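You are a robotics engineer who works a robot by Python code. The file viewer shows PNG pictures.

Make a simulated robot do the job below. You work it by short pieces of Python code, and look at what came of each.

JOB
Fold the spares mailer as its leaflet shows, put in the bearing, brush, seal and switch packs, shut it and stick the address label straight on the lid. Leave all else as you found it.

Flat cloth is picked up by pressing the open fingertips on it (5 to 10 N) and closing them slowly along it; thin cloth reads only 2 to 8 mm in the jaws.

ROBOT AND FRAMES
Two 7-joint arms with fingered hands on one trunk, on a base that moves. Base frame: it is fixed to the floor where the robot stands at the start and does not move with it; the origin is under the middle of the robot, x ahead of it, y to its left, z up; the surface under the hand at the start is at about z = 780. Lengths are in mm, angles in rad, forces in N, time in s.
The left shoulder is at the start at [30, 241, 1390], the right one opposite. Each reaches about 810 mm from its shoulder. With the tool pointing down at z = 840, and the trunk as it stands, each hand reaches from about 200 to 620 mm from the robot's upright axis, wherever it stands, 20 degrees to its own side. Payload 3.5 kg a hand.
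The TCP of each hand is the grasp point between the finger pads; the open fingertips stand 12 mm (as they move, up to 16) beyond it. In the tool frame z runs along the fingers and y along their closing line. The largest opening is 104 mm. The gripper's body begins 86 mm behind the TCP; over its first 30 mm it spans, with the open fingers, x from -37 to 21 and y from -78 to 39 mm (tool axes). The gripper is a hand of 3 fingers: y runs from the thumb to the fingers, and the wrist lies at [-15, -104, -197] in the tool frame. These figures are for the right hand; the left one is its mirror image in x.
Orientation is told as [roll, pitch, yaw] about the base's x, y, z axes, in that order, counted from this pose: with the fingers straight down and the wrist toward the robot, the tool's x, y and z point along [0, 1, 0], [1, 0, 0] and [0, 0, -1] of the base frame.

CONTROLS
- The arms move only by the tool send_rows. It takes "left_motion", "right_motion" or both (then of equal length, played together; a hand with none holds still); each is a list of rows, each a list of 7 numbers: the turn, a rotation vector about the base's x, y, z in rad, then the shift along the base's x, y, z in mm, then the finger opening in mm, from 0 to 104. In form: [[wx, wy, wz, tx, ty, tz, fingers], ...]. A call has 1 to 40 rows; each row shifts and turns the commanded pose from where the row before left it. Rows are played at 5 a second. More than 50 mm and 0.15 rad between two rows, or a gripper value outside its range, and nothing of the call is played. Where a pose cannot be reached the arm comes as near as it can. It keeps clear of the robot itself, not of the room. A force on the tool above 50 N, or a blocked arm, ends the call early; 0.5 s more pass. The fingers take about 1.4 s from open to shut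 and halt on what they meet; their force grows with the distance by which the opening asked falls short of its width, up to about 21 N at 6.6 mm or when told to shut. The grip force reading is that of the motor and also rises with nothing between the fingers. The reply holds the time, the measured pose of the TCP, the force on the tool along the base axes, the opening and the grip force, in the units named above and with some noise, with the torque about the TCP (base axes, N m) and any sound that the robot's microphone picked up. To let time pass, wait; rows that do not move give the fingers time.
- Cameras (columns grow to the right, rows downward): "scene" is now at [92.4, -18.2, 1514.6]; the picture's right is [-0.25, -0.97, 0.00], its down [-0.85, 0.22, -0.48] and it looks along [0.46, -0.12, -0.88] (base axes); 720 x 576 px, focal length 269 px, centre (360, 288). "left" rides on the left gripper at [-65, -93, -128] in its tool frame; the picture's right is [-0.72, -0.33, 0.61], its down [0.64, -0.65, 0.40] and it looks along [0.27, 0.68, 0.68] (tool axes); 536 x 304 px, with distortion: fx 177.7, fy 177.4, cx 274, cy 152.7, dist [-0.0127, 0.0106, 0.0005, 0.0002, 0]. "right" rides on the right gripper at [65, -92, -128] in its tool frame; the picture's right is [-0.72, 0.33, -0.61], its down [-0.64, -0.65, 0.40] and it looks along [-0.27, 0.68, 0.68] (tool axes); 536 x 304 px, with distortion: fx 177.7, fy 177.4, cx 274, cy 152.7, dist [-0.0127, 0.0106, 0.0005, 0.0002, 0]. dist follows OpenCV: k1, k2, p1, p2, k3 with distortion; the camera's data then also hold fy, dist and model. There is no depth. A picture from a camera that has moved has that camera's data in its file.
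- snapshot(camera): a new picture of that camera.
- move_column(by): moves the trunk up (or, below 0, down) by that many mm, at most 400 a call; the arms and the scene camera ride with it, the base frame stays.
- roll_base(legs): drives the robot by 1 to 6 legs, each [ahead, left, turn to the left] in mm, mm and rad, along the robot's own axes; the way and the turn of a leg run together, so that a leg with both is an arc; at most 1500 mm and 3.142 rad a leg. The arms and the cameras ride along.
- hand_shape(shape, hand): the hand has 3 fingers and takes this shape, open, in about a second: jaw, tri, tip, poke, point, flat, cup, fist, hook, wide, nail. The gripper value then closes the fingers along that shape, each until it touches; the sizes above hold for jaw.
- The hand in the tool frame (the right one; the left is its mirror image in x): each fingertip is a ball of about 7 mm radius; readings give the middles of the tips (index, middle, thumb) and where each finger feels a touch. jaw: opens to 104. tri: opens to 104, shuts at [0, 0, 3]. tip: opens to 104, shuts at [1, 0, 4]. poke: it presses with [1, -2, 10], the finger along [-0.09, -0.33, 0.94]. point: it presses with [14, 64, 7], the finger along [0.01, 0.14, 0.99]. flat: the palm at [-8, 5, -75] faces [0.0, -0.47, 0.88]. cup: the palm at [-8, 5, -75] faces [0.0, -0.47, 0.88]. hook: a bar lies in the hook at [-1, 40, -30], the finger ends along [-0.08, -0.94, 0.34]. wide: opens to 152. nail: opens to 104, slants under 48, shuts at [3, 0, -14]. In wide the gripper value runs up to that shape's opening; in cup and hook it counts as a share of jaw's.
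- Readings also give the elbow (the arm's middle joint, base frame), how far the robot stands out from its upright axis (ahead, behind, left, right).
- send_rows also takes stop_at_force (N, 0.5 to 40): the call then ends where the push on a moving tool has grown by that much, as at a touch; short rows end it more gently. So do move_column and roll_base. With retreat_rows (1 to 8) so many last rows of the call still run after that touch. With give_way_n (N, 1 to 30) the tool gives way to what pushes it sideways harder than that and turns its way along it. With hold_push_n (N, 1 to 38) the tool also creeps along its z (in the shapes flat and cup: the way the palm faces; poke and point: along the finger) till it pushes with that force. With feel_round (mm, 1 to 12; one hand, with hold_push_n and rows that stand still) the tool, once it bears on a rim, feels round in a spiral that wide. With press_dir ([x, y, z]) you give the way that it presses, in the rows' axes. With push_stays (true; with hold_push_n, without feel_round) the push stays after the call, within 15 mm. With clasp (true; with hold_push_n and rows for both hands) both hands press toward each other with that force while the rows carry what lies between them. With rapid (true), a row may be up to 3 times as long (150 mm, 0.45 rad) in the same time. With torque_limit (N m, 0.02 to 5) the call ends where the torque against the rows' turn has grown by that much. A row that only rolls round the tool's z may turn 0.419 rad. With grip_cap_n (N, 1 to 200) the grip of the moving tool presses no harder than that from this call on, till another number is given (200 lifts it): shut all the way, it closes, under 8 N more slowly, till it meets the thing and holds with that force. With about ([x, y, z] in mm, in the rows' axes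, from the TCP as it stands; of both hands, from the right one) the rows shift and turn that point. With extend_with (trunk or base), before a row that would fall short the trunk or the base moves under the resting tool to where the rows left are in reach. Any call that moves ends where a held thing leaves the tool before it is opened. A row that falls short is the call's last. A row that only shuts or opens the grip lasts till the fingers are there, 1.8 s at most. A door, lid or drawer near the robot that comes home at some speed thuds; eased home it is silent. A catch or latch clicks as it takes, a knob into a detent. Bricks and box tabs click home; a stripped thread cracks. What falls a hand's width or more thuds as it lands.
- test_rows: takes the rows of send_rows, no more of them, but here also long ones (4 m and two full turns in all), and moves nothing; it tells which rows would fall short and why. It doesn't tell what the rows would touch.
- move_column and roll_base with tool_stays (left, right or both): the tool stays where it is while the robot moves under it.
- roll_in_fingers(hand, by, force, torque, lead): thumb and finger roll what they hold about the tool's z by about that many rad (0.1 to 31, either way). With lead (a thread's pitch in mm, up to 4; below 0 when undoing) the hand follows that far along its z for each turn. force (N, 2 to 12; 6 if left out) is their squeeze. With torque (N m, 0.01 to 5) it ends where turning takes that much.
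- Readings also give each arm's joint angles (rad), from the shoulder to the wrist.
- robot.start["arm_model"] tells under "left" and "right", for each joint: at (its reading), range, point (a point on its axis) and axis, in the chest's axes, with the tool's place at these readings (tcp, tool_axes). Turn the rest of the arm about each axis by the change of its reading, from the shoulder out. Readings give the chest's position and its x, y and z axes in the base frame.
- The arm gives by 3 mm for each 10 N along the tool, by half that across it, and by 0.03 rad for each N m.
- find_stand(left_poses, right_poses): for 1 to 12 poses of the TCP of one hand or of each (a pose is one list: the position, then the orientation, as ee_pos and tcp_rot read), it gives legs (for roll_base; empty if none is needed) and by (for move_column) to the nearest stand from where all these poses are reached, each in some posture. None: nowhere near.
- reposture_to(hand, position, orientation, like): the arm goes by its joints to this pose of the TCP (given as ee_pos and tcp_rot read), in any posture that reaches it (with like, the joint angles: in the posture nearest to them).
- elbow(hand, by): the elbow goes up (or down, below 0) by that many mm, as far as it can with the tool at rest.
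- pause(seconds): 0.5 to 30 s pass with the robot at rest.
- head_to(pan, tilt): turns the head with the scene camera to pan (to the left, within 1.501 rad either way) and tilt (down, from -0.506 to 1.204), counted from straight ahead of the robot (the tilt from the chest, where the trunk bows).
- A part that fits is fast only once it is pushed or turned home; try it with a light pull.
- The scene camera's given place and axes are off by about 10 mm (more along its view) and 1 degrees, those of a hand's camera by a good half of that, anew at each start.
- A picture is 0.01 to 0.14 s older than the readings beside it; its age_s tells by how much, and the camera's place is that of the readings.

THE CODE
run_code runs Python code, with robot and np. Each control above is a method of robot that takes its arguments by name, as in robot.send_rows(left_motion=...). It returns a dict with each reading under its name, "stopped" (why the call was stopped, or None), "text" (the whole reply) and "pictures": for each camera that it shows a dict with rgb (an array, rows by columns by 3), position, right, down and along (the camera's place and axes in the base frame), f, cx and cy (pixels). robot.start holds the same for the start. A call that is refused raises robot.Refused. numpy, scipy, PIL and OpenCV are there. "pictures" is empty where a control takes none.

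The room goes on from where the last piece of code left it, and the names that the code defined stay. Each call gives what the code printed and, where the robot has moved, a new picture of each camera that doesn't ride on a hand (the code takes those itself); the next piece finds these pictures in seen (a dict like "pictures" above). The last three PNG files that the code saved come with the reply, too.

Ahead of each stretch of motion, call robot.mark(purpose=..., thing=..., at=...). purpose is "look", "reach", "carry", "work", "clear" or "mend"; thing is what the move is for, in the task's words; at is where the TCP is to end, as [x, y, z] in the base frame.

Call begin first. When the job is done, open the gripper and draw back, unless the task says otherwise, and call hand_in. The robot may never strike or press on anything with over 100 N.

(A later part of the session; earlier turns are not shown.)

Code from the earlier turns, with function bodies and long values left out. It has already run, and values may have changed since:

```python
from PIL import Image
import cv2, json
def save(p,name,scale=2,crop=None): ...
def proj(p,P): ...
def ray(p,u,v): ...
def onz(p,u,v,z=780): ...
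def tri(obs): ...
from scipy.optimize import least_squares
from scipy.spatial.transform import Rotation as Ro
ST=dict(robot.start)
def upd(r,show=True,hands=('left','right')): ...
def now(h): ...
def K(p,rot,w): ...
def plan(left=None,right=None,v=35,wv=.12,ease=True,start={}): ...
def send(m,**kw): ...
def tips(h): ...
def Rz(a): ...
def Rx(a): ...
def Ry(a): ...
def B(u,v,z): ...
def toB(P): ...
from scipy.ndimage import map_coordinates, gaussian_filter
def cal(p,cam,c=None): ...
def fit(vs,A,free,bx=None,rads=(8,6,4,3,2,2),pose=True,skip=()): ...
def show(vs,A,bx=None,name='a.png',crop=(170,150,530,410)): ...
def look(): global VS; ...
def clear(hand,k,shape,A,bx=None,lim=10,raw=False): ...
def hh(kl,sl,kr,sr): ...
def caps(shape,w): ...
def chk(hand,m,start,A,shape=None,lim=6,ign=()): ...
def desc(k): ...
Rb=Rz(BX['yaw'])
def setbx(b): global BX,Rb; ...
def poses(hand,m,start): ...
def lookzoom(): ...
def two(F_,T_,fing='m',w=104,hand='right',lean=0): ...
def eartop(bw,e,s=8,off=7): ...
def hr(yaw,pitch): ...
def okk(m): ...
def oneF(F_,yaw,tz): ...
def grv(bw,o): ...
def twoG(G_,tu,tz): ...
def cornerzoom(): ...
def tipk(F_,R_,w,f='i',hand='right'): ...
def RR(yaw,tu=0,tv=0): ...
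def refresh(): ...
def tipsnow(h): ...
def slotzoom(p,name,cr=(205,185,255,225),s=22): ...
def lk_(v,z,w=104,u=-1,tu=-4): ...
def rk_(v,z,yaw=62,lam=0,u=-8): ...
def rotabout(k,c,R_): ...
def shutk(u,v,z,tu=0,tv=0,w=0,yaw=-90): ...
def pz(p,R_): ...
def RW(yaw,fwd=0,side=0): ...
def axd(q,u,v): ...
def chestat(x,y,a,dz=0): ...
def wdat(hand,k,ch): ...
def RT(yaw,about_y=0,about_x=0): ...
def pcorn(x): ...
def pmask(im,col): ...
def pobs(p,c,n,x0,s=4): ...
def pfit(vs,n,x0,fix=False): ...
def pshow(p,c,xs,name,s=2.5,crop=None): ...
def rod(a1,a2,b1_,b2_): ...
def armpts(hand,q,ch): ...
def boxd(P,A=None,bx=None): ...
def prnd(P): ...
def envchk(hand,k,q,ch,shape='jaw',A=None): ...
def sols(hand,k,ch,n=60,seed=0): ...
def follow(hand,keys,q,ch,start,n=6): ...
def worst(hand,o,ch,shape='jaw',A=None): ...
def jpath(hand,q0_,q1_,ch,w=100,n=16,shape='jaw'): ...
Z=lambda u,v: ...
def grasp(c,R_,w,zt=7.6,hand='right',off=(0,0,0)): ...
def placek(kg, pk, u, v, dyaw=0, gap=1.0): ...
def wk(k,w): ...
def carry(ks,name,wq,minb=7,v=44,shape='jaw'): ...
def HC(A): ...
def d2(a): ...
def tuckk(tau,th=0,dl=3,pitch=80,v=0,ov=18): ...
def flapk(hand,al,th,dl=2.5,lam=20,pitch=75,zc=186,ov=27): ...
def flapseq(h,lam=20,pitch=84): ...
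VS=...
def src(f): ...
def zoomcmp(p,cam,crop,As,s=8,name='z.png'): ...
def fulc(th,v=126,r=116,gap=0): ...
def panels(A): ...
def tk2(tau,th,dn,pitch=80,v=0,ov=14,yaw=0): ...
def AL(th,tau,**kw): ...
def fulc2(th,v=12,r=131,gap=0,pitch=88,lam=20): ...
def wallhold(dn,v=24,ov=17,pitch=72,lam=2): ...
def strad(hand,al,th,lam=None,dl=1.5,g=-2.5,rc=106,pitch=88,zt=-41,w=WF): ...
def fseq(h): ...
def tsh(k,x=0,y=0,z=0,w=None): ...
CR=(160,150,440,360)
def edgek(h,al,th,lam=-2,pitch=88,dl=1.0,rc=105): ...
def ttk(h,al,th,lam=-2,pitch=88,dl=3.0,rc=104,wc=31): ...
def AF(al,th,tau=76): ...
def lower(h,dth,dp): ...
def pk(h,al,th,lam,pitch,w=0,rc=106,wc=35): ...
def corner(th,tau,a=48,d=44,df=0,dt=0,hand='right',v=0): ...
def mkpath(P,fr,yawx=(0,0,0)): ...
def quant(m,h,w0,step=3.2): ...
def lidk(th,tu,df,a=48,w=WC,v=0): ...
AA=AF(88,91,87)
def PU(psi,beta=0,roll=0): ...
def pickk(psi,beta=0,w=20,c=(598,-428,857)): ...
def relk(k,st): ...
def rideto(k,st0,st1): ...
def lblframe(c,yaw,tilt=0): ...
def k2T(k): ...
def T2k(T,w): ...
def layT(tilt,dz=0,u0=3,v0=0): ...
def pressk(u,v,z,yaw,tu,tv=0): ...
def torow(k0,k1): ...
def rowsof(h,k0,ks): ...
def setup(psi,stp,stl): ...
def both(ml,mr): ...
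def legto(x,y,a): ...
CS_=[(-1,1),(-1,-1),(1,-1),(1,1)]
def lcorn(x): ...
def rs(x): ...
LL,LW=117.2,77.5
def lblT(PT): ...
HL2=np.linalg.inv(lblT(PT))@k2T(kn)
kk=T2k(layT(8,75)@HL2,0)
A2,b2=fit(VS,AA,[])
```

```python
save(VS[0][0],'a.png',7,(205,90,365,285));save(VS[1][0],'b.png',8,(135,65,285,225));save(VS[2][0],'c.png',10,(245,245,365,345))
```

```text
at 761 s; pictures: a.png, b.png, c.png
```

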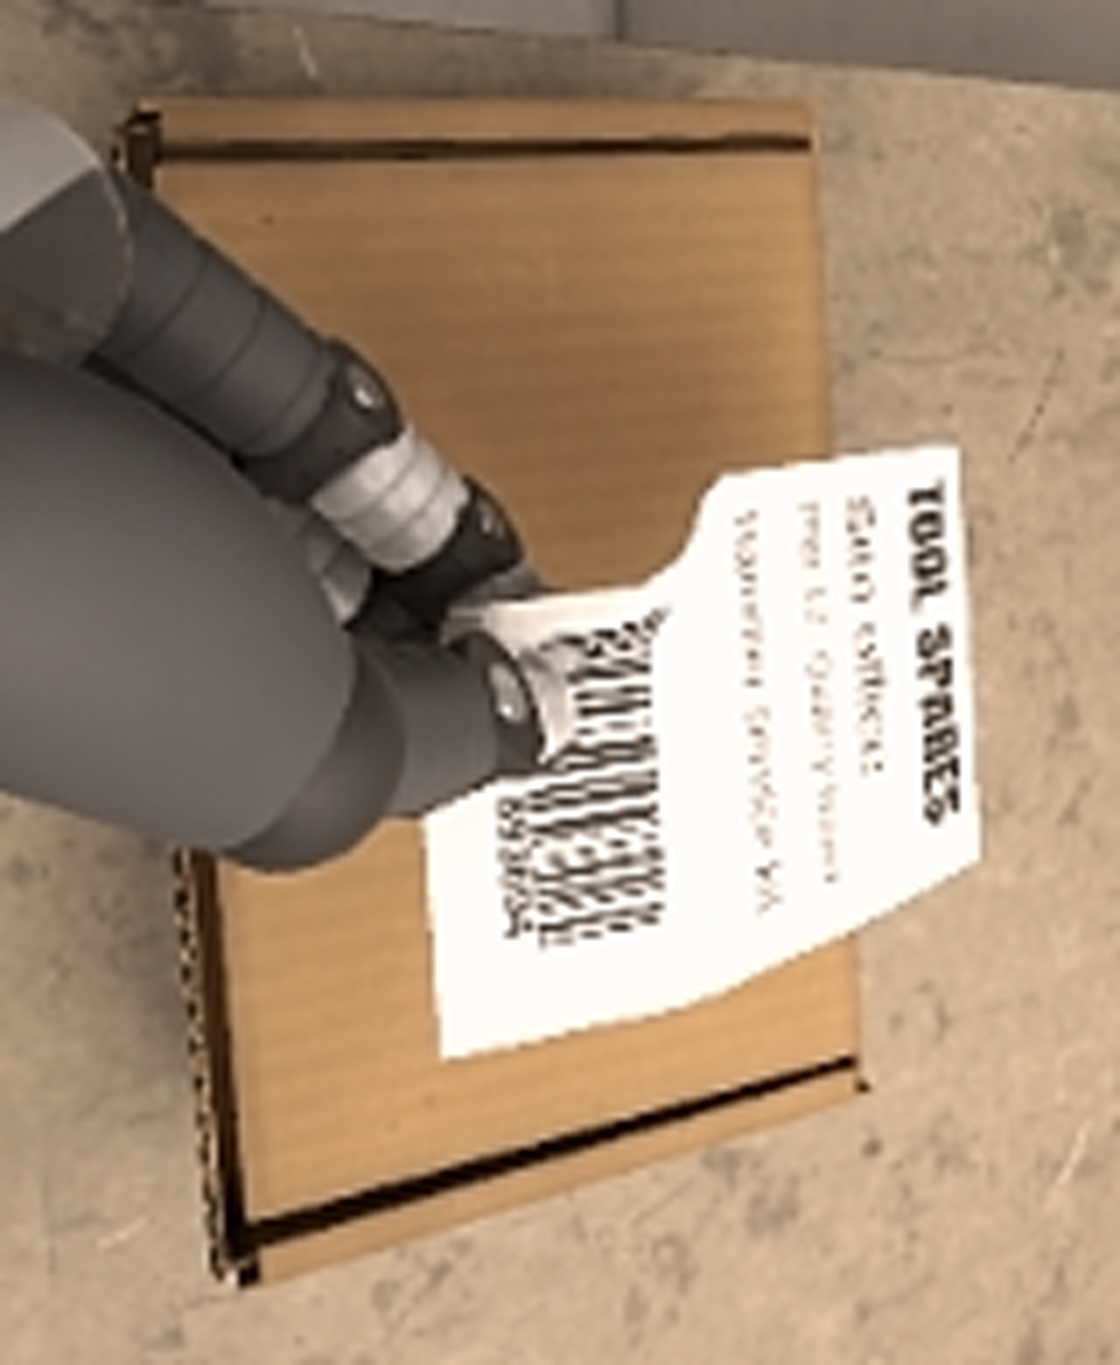

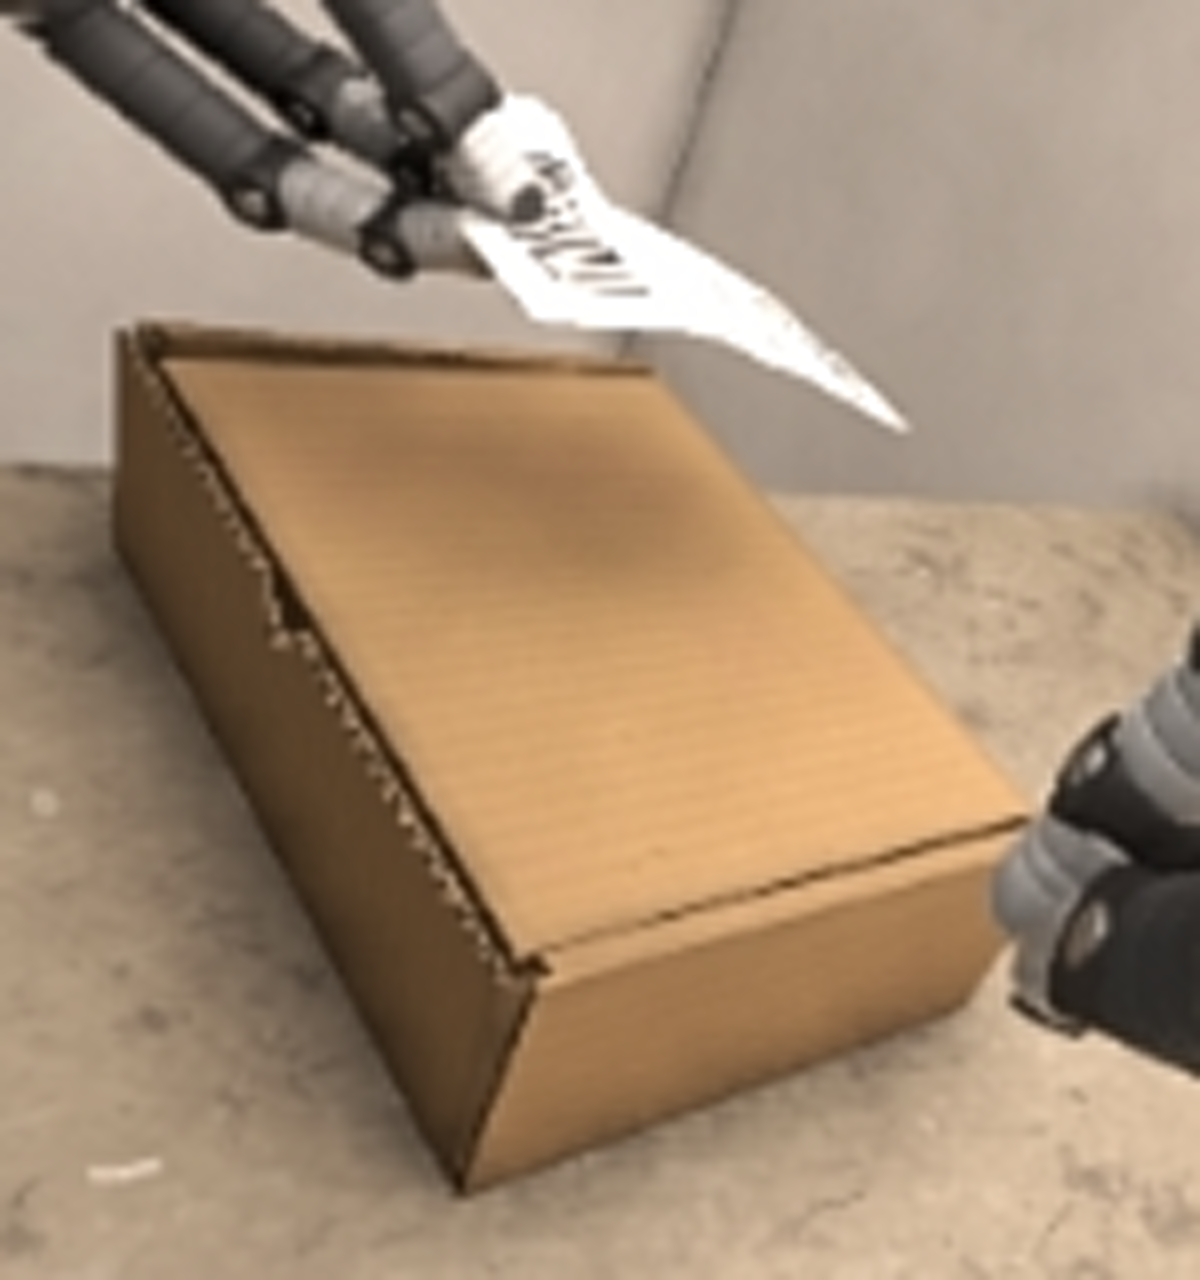

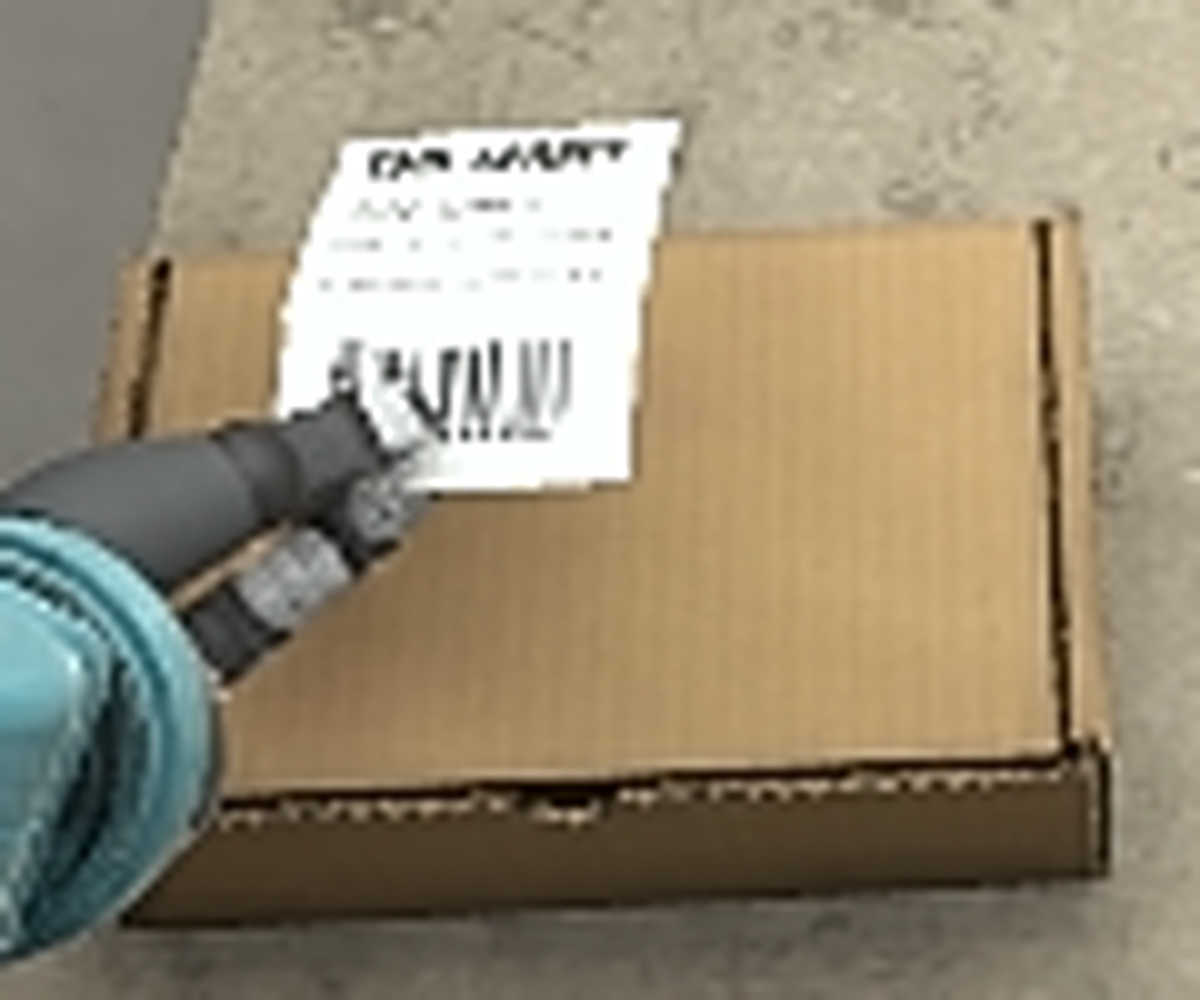

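```python
qL,qR,qS=[cal(p,c) for p,c in VS]
fl=lambda u,v:(qL,205+u/7,90+v/7);fr=lambda u,v:(qR,135+u/8,65+v/8);fs=lambda u,v:(qS,245+u/10,245+v/10)
lid={'BL':[fl(813,150),fs(172,258),fr(652,375)],'BR':[fl(853,1055),fs(1035,220),fr(1025,817)],'FR':[fl(245,1222),fs(1060,752),fr(515,955)],'FL':[fl(158,163),fr(160,357)]}
LP={}
for n,o in lid.items():
    X,e=tri(o);LP[n]=X;print('lid',n,toB(X).round(1),e,[toB(onz(*x,781+75))[:2].round(1).tolist() for x in o])
lab={'BL':[fl(957,447),fs(343,141)],'BR':[fl(981,858),fs(683,119),fr(910,433)],'FR':[fl(442,1059),fs(630,482),fr(535,321)]}
PT={}
for n,o in lab.items():
    X,e=tri(o);PT[n]=X;print('lab',n,toB(X).round(1),e, 'L+S only',toB(tri(o[:2])[0]).round(1))
print(np.linalg.norm(PT['BL']-PT['BR']),np.linalg.norm(PT['FR']-PT['BR']))
print('BL in right pic',(proj(qR,PT['BL'])-[135,65])*8)
T=k2T(now('left'))@np.linalg.inv(HL2)
for s in CS_: print(s,toB(T[:3,3]+T[:3,:3]@[s[0]*LL/2,s[1]*LW/2,0]).round(1))
print('TCP',toB(now('left')[0]),toB(tips('left')))
```

```text
lid BL [ 74.6 107.   77.2] [np.float64(0.0), np.float64(1.4), np.float64(1.4)] [[76.2, 107.4], [77.9, 107.8], [75.4, 110.1]]
lid BR [  73.8 -113.    75. ] [np.float64(0.3), np.float64(1.9), np.float64(2.0)] [[73.7, -113.4], [76.2, -113.3], [70.9, -113.3]]
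lid FR [ -74.9 -112.6   71.3] [np.float64(0.4), np.float64(1.0), np.float64(0.6)] [[-75.4, -109.5], [-75.7, -113.2], [-77.6, -115.0]]
lid FL [-74.  107.5  72.4] [np.float64(0.6), np.float64(0.6)] [[-73.8, 106.9], [-76.1, 103.3]]
lab BL [ 51.7  43.  148.8] [np.float64(0.8), np.float64(0.8)] L+S only [ 51.7  43.  148.8]
lab BR [ 54.  -33.1 147. ] [np.float64(0.6), np.float64(1.7), np.float64(1.1)] L+S only [ 56.  -33.8 145.3]
lab FR [-56.6 -29.8 168.7] [np.float64(0.1), np.float64(0.7), np.float64(0.6)] L+S only [-56.2 -30.  168.6]
76.15193914201703 112.74846420792005
BL in right pic [763.17 278.87]
(-1, 1) [-57.5  46.2 166.3]
(-1, -1) [-56.3 -31.3 166.7]
(1, -1) [ 59.8 -29.4 150.7]
(1, 1) [ 58.6  48.  150.4]
TCP [-44.63  23.4  167.6 ] [[-38.87  28.59 165.28]
 [-49.05  15.75 159.57]
 [-42.61  19.21 170.46]]
at 761 s; pictures: none, as the robot has not moved
```

```python
setbx(dict(c=B(0,-2.7,0),yaw=-0.0215))
for n,X in LP.items(): print(n,toB(X).round(1))
PT['BR']=(PT['BR']+tri(lab['BR'][:2])[0])/2
for n,X in PT.items(): print(n,toB(X).round(1))
print('midR',[toB(x) if i==0 else x for i,x in enumerate(tri([fl(690,1003),fr(690,331),fs(645,320)]))])
print('kink',[toB(x) if i==0 else x for i,x in enumerate(tri([fl(720,475),fs(290,290)]))])
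TL=lblT(PT);print(np.degrees(Ro.from_matrix(Rb.T@TL[:3,:3]).as_euler('ZYX')))
kN=now('left');HL3=np.linalg.inv(TL)@k2T(kN)
for t in (16,18,20,22,24,26):
    k=T2k(layT(t,0.7,0,0)@HL3,0);print(t,toB(k[0]).round(1),clear('left',k,'jaw',AA,lim=15),clear('left',K(k[0],k[1],16),'jaw',AA,lim=15))
def rtips(k,h='right'):
    m=rowsof(h,now(h),[k]);t=robot.test_rows(**m)['text']
    l=[x for x in t.split('\n') if x.startswith(h+' fingertips at')][0];return t.split('\n')[0],np.array(json.loads(l[l.index('[['):]))
kl=T2k(layT(22,0.7,0,0)@HL3,0)
for ori in [(90,0,0),(75,0,0),(60,0,0),(0,0,0)]:
    for u in (45,-45):
        k=K(B(u,0,88),RR(*ori),20);s,T_=rtips(k);print(ori,u,s[:150],toB(T_).round(1).tolist(),hh(kl,'jaw',k,'jaw'))
for w in (0,6,12,20,30,45,55):
    k=K(B(0,0,88),RR(90,0,0),w);s,T_=rtips(k);print(w,((T_-k[0])@k[1]).round(1).tolist())
```

```text
BL [ 74.2 110.   77.2]
BR [  74.2 -110.    75. ]
FR [ -74.5 -110.1   71.3]
FL [-74.4 110.   72.4]
BL [ 51.5  45.9 148.8]
BR [ 55.1 -30.5 146.2]
FR [-56.5 -27.3 168.7]
midR [array([-19.4 , -28.1 , 170.32]), [np.float64(0.4), np.float64(2.1), np.float64(2.3)]]
kink [array([ -5.18,  47.14, 167.07]), [np.float64(2.2), np.float64(2.2)]]
[ 0.7  11.33  1.56]
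16 [-37.4  19.5 103.5] {'fw': (-1.6, [13, 41, -37]), 'lid': (-3.1, [13, 42, -30]), 'tk': (-3.1, [13, 42, -30])} {'fw': (-3.7, [13, 44, -38]), 'lid': (-4.8, [13, 45, -32]), 'tk': (-4.8, [13, 45, -32])}
18 [-36.4  19.5 106.8] {'fw': (2.1, [13, 42, -30]), 'lid': (1.5, [13, 42, -30]), 'tk': (1.5, [13, 42, -30])} {'fw': (-0.3, [13, 45, -32]), 'lid': (-0.3, [13, 45, -32]), 'tk': (-0.3, [13, 45, -32])}
20 [-35.3  19.5 110.1] {'fw': (5.8, [13, 42, -30]), 'lid': (6.0, [13, 42, -30]), 'tk': (6.0, [13, 42, -30])} {'fw': (3.4, [13, 45, -32]), 'lid': (4.2, [13, 45, -32]), 'tk': (4.2, [13, 45, -32])}
22 [-34.   19.5 113.4] {'fw': (10.0, [13, 42, -30]), 'lid': (10.5, [13, 42, -30]), 'tk': (10.6, [13, 42, -30])} {'fw': (7.6, [13, 45, -32]), 'lid': (8.8, [13, 45, -32]), 'tk': (8.8, [13, 45, -32])}
24 [-32.6  19.5 116.6] {'fw': (14.3, [13, 42, -30])} {'fw': (12.0, [13, 45, -32]), 'lid': (12.8, [12, 28, -5]), 'tk': (13.3, [13, 45, -32])}
26 [-31.2  19.5 119.7] {} {}
(90, 0, 0) 45 every row is in reach [[39.6, 2.1, 85.0], [56.7, 0.4, 86.0], [46.7, -3.8, 87.0]] 51.1
(90, 0, 0) -45 every row is in reach [[-50.4, 2.1, 85.0], [-33.4, 0.5, 86.0], [-43.3, -3.7, 87.0]] -20.1
(75, 0, 0) 45 every row is in reach [[40.6, 3.1, 85.0], [56.7, -2.6, 86.0], [45.8, -4.8, 87.0]] 54.8
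(75, 0, 0) -45 every row is in reach [[-49.4, 3.1, 85.0], [-33.3, -2.5, 86.0], [-44.3, -4.8, 87.0]] -12.8
(60, 0, 0) 45 every row is in reach [[41.6, 4.1, 85.0], [55.8, -4.6, 86.0], [44.7, -3.8, 87.0]] 47.9
(60, 0, 0) -45 every row is in reach [[-48.5, 4.2, 85.0], [-34.3, -4.5, 86.0], [-45.3, -3.8, 87.0]] -10.9
(0, 0, 0) 45 every row is in reach [[47.5, 6.2, 85.0], [46.9, -10.8, 86.0], [41.7, -0.9, 87.0]] 17.3
(0, 0, 0) -45 right hand would fall short: row 1 (row 1: the arm would meet the other arm; short by 7.0 mm and 0.017 rad; the last pose is in reach with the trunk m [[-42.5, 6.3, 85.0], [-43.1, -10.7, 86.0], [-48.3, -0.8, 87.0]] -32.0
0 [[5.4, 2.1, 3.0], [-11.6, 0.4, 2.0], [-1.7, -3.8, 1.0]]
6 [[5.4, 2.1, 3.0], [-11.6, 0.4, 2.0], [-1.7, -3.8, 1.0]]
12 [[5.4, 2.1, 3.0], [-11.6, 0.4, 2.0], [-1.7, -3.8, 1.0]]
20 [[5.4, 2.1, 3.0], [-11.6, 0.4, 2.0], [-1.7, -3.8, 1.0]]
30 [[5.4, 2.1, 3.0], [-11.6, 0.4, 2.0], [-1.7, -3.8, 1.0]]
45 [[5.4, 2.1, 3.0], [-11.6, 0.4, 2.0], [-1.7, -3.8, 1.0]]
55 [[5.4, 2.1, 3.0], [-11.6, 0.4, 2.0], [-1.7, -3.8, 1.0]]
at 761 s; pictures: scene
```

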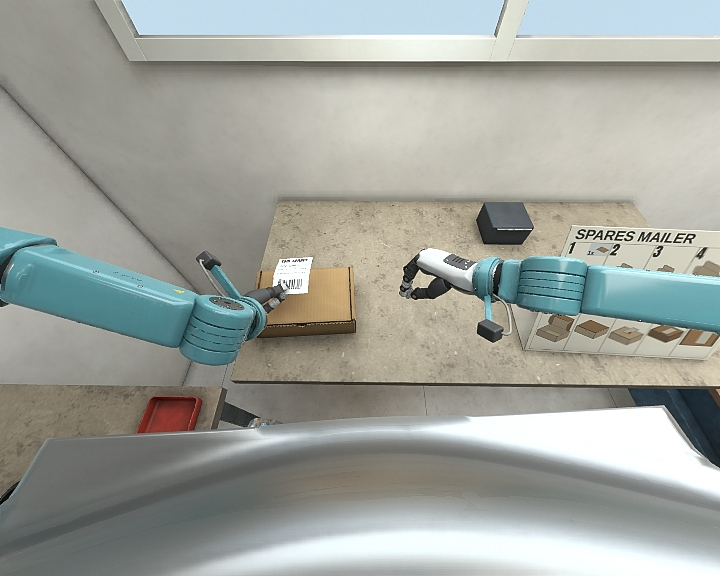

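```python
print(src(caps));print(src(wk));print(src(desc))
kH=T2k(layT(20.5,0.7+9,0,0)@HL3,0)
kRh=K(B(45,-80,128),RR(90,0,0),24)
m=plan(left=[kH],right=[kRh],v=32,wv=.12)
m=quant(m,'right',0)
print(okk(m));chk('left',m,now('left'),AA,'jaw',lim=14);chk('right',m,now('right'),AA,'jaw',lim=20)
print([hh(a,'jaw',b,'jaw') for a,b in zip(poses('left',m,now('left')),poses('right',m,now('right')))],[r[6] for r in m['right_motion']])
print(robot.test_rows(**m)['text'])
```

```text
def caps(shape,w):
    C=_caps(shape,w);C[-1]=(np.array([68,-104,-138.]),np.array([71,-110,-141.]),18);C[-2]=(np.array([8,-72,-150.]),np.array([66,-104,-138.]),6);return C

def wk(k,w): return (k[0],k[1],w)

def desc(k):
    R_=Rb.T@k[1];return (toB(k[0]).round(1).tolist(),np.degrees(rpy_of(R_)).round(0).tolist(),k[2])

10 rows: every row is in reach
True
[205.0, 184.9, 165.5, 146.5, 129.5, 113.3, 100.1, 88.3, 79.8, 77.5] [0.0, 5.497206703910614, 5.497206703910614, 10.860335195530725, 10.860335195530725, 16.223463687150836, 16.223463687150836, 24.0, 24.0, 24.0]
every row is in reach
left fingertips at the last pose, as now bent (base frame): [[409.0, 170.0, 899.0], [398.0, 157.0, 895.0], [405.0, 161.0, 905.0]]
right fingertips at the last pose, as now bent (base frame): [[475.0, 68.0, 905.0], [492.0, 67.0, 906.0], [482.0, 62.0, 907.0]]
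at 761 s; pictures: scene
```

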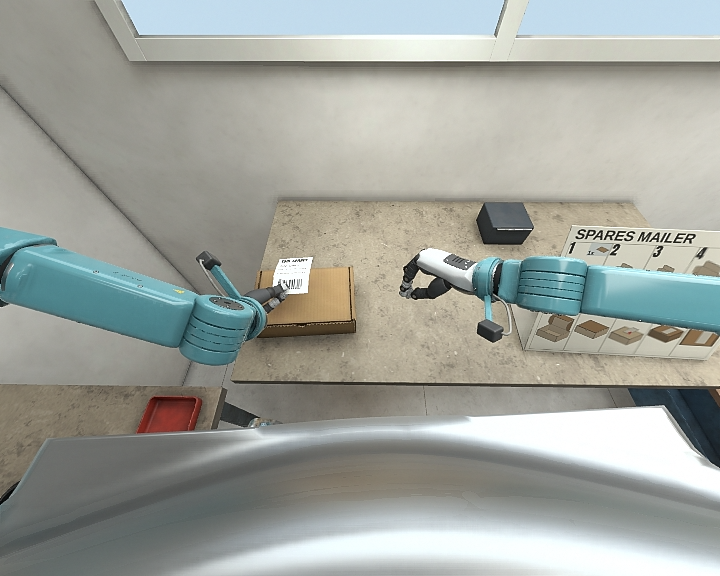

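```python
kRh=K(B(45,-80,128),RR(90,0,0),8)
m=plan(left=[kH],right=[kRh],v=32,wv=.12)
for i,r_ in enumerate(m['right_motion']): r_[6]=8. if i>=2 else 0.
robot.mark(purpose="carry",thing="address label",at=[float(x) for x in kH[0]])
if okk(m): send(m)
look()
save(VS[0][0],'a.png',6,(185,40,395,300));save(VS[1][0],'b.png',2.5);save(VS[2][0],'c.png',10,(245,245,365,345))
print(ST['right_fingertips'])
```

```text
10 rows: every row is in reach
t 764.1 stopped: None
  left [402.7, 166.4, 901.9] [-0.574, 0.897, 1.793] F [0.0, 0.0, 1.3] T [-0.02, 0.0, 0.03] w 0.0 g 12.6
  right [481.1, 66.9, 909.6] [0.004, 0.001, 1.548] F [-0.7, -0.5, -0.3] T [0.02, 0.02, -0.01] w 8.0 g 0.2
  > left_touch: [[-5.2, -0.9, 5.0], [9.0, -2.5, 1.3], [-0.6, -0.3, 3.7]]
  > left joints allow a turn about the tool's z of: [1.571, -4.538]
  > right joints allow a turn about the tool's z of: [0.349, -0.349]
[[6.3, 11.6, 4.4], [-11.1, 11.7, 3.9], [-0.3, -11.8, 3.2]]
at 764 s; pictures: scene, a.png, b.png, c.png
```

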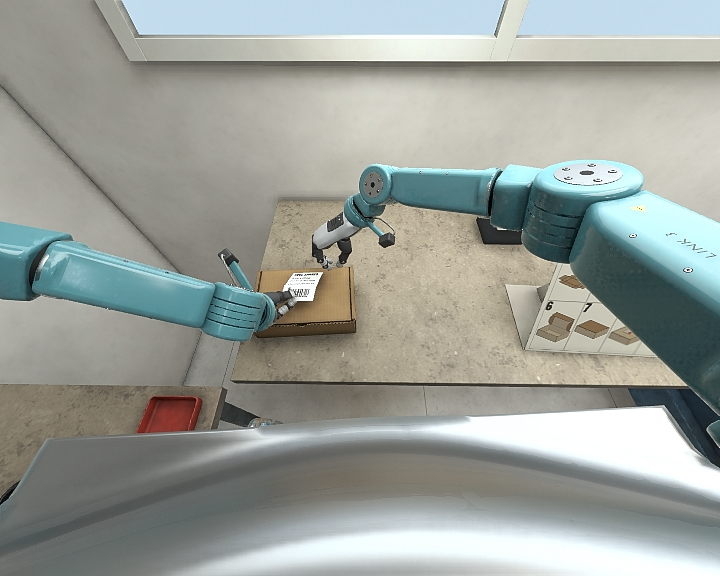

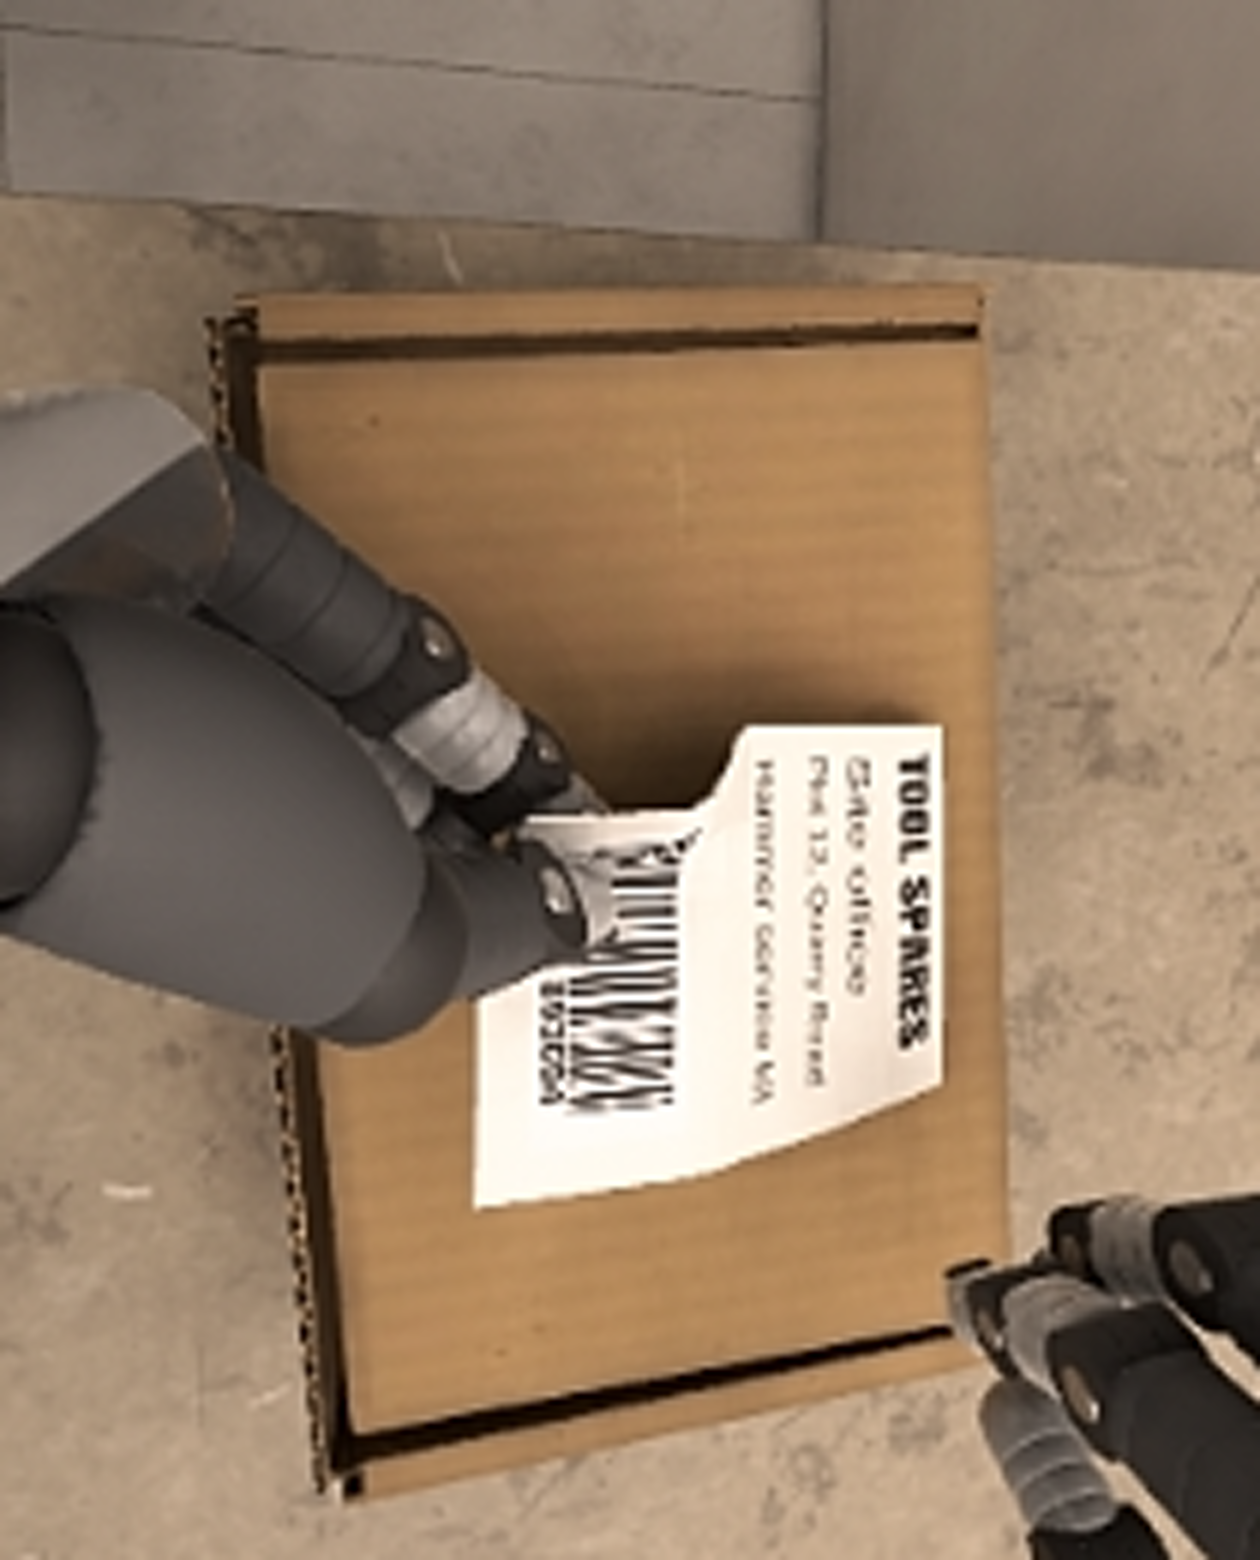

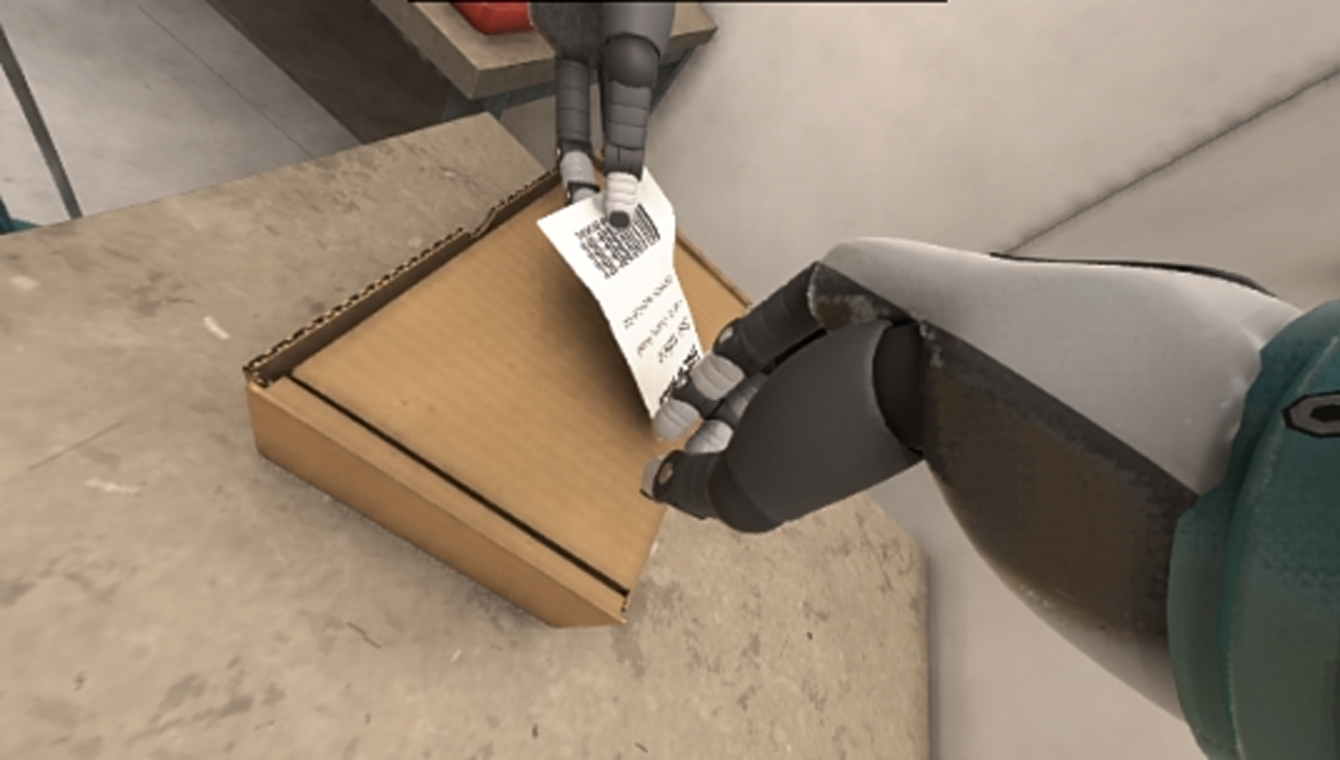

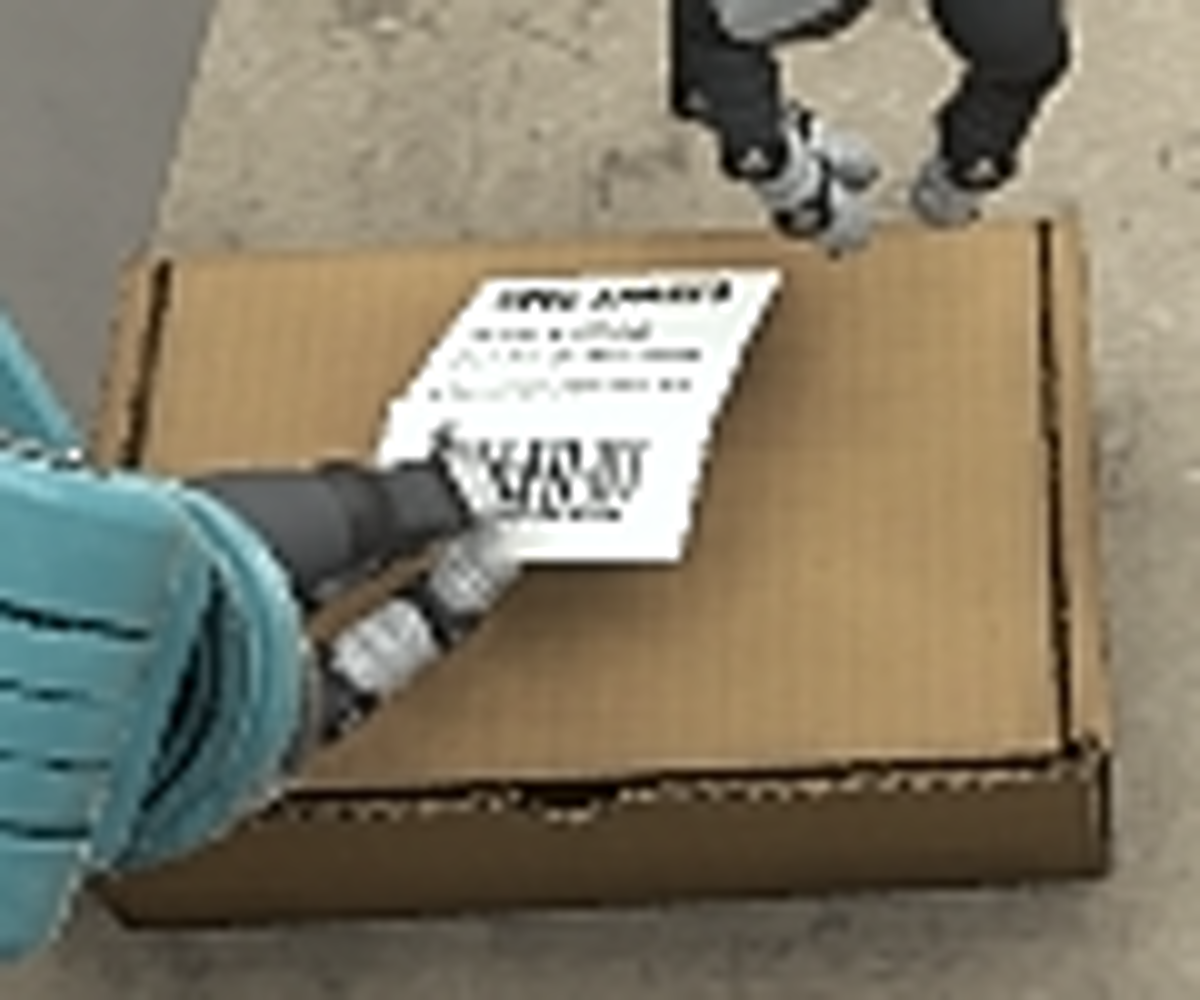

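```python
qL,qR,qS=[cal(p,c) for p,c in VS]
fl=lambda u,v:(qL,185+u/6,40+v/6);fr=lambda u,v:(qR,u/2.5,v/2.5);fs=lambda u,v:(qS,245+u/10,245+v/10)
def edge(a,b,ch=2,n=14,w=2.5,t0=.12,t1=.88):
    q=a[0];A_=np.array(a[1:]);B_=np.array(b[1:]);d=(B_-A_)/np.linalg.norm(B_-A_);nv=np.array([d[1],-d[0]]);im=q['rgb'][...,ch].astype(float);o=[]
    for t in np.linspace(t0,t1,n):
        s=np.arange(-w,w+.01,.1);P=A_+t*(B_-A_)+s[:,None]*nv
        pr=np.mean([map_coordinates(im,(P+k*d-.5).T[::-1],order=1) for k in(-.5,0,.5)],0)
        lo,hi=pr[:6].mean(),pr[-6:].mean();f=(pr-lo)/(hi-lo);i=np.argmin(np.abs(f-.5)+.02*np.abs(s));o.append(P[i])
    return q,np.array(o)
OB={'far':[edge(fl(942,726),fl(942,1083)),edge(fs(487,280),fs(782,268))],
    'left':[edge(fl(748,726),fl(942,726)),edge(fs(487,280),fs(395,405)),edge(fr(678,272),fr(703,348))],
    'right':[edge(fl(942,1083),fl(720,1170)),edge(fs(782,268),fs(718,410)),edge(fr(652,418),fr(602,305))]}
def rect(x):
    R_=Rb@Rz(x[3]/100)@Ry(x[4]/100)@Rx(x[5]/100);c=B(*x[:3]);hw=x[6]/2
    return {'far':(c,R_[:,1]),'left':(c+hw*R_[:,1],R_[:,0]),'right':(c-hw*R_[:,1],R_[:,0])},R_,c
def res(x,OB,wt={}):
    L,_,_=rect(x);o=[]
    for n,obs in OB.items():
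        for q,P in obs:
            for p in P:
                d=ray(q,*p);nn=np.cross(d,L[n][1]);nn/=np.linalg.norm(nn);o.append(nn@(L[n][0]-q['position'])*(0.5 if q is qS else 1))
    return np.array(o)
f=least_squares(res,[58,0,84,0,45,0,77],args=(OB,),loss='soft_l1')
x=f.x;print(x[:3].round(1),np.degrees(x[3:6]/100).round(2),x[6].round(1),np.abs(f.fun).mean().round(2),f.fun.reshape(-1,14).mean(1).round(2))
L,R_,c=rect(x);print(toB(L['left'][0]).round(1),toB(L['right'][0]).round(1))
for n,o in {'BL':[fl(942,726),fs(487,280)],'BR':[fl(942,1083),fs(782,268),fr(652,418)],'FR':[fl(475,1207),fs(682,562),fr(538,221)]}.items():
    X,e=tri(o);print(n,toB(X).round(1),e)
lid={'BL':[fl(979,340),fs(172,258)],'BR':[fs(1035,220),fr(627,591)],'FR':[fl(352,1430),fs(1060,752),fr(291,374)]}
for n,o in lid.items():
    X,e=tri(o);print('lid',n,toB(X).round(1),e)
print('lid FL',toB(onz(*fl(260,367),781+72)).round(1),'FR',toB(onz(*fl(352,1430),781+72)).round(1),'BL',toB(onz(*fl(979,340),781+76)).round(1),'Rside',toB(onz(*fl(945,1324),781+75.5)).round(1))
for nm,e in (('left cam',edge(fl(985,340),fl(1008,1230),w=3)),('scene',edge(fs(172,258),fs(1035,220)))):
    P=np.array([toB(onz(e[0],*p,781+76)) for p in e[1]]);print(nm,'back edge',np.polyfit(P[:,1],P[:,0],1).round(4))
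for e in OB['far']:
    for z in (x[2]-3,x[2],x[2]+3):
        P=np.array([toB(onz(e[0],*p,781+z)) for p in e[1]]);print('far edge at z',round(z,1),np.polyfit(P[:,1],P[:,0],1).round(4))
```

```text
[ 57.8 -10.4  85. ] [-8.84 26.79 -6.82] 76.1 0.55 [ 0.07  0.61 -0.15  0.8  -0.24 -0.12  0.73 -0.29]
[61.6 27.3 81. ] [ 54.  -48.   89.1]
BL [59.4 27.6 83.7] [np.float64(0.1), np.float64(0.1)]
BR [ 46.8 -45.7  95.7] [np.float64(3.5), np.float64(3.3), np.float64(5.1)]
FR [-50.1 -32.1 127.8] [np.float64(0.8), np.float64(1.0), np.float64(0.6)]
lid BL [ 68.7 106.2  86.6] [np.float64(0.0), np.float64(0.0)]
lid BR [  76.  -110.7   74.1] [np.float64(1.1), np.float64(1.1)]
lid FR [ -74.  -111.2   72.1] [np.float64(0.5), np.float64(0.7), np.float64(0.6)]
lid FL [-73.8 107.9  72. ] FR [ -74.4 -111.8   72. ] BL [ 75.8 108.5  76. ] Rside [  60.7 -113.2   75.5]
left cam back edge [ 0.01 78.24]
scene back edge [ 0.02 78.08]
far edge at z 82.0 [ 0.01 59.63]
far edge at z 85.0 [ 0.01 57.79]
far edge at z 88.0 [ 0.01 55.96]
far edge at z 82.0 [ 0.05 58.96]
far edge at z 85.0 [ 0.05 56.78]
far edge at z 88.0 [ 0.05 54.61]
at 764 s; pictures: none, as the robot has not moved
```

```python
print([toB(q['position']).round(0) for q in (qL,qR,qS)])
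def ovl(q,crop,s,name,lines):
    im=cv2.resize(q['rgb'][crop[1]:crop[3],crop[0]:crop[2]],None,fx=s,fy=s,interpolation=cv2.INTER_CUBIC)
    for a,b,col in lines:
        for p in (proj(q,np.linspace(a,b,25))-crop[:2])*s: cv2.circle(im,(int(p[0]),int(p[1])),2,col,-1)
    Image.fromarray(im).save(name)
ls=[(L['left'][0],L['right'][0],(255,0,0)),(L['left'][0],L['left'][0]-58*R_[:,0],(255,0,0)),(L['right'][0],L['right'][0]-75*R_[:,0],(255,0,0))]
cs=[B(74.2,110,76),B(74.2,-110,76),B(-74.4,-110,72),B(-74.4,110,72)];ls+=[(cs[i],cs[(i+1)%4],(0,0,255)) for i in range(4)]
ovl(qR,(195,50,315,190),10,'a.png',ls);save(qR,'b.png',10,(195,50,315,190));ovl(qS,(245,245,365,345),10,'c.png',ls)
```

```text
[array([-64.,  64., 286.]), array([ -15., -173.,  255.]), array([-346., -117.,  631.])]
at 764 s; pictures: a.png, b.png, c.png
```

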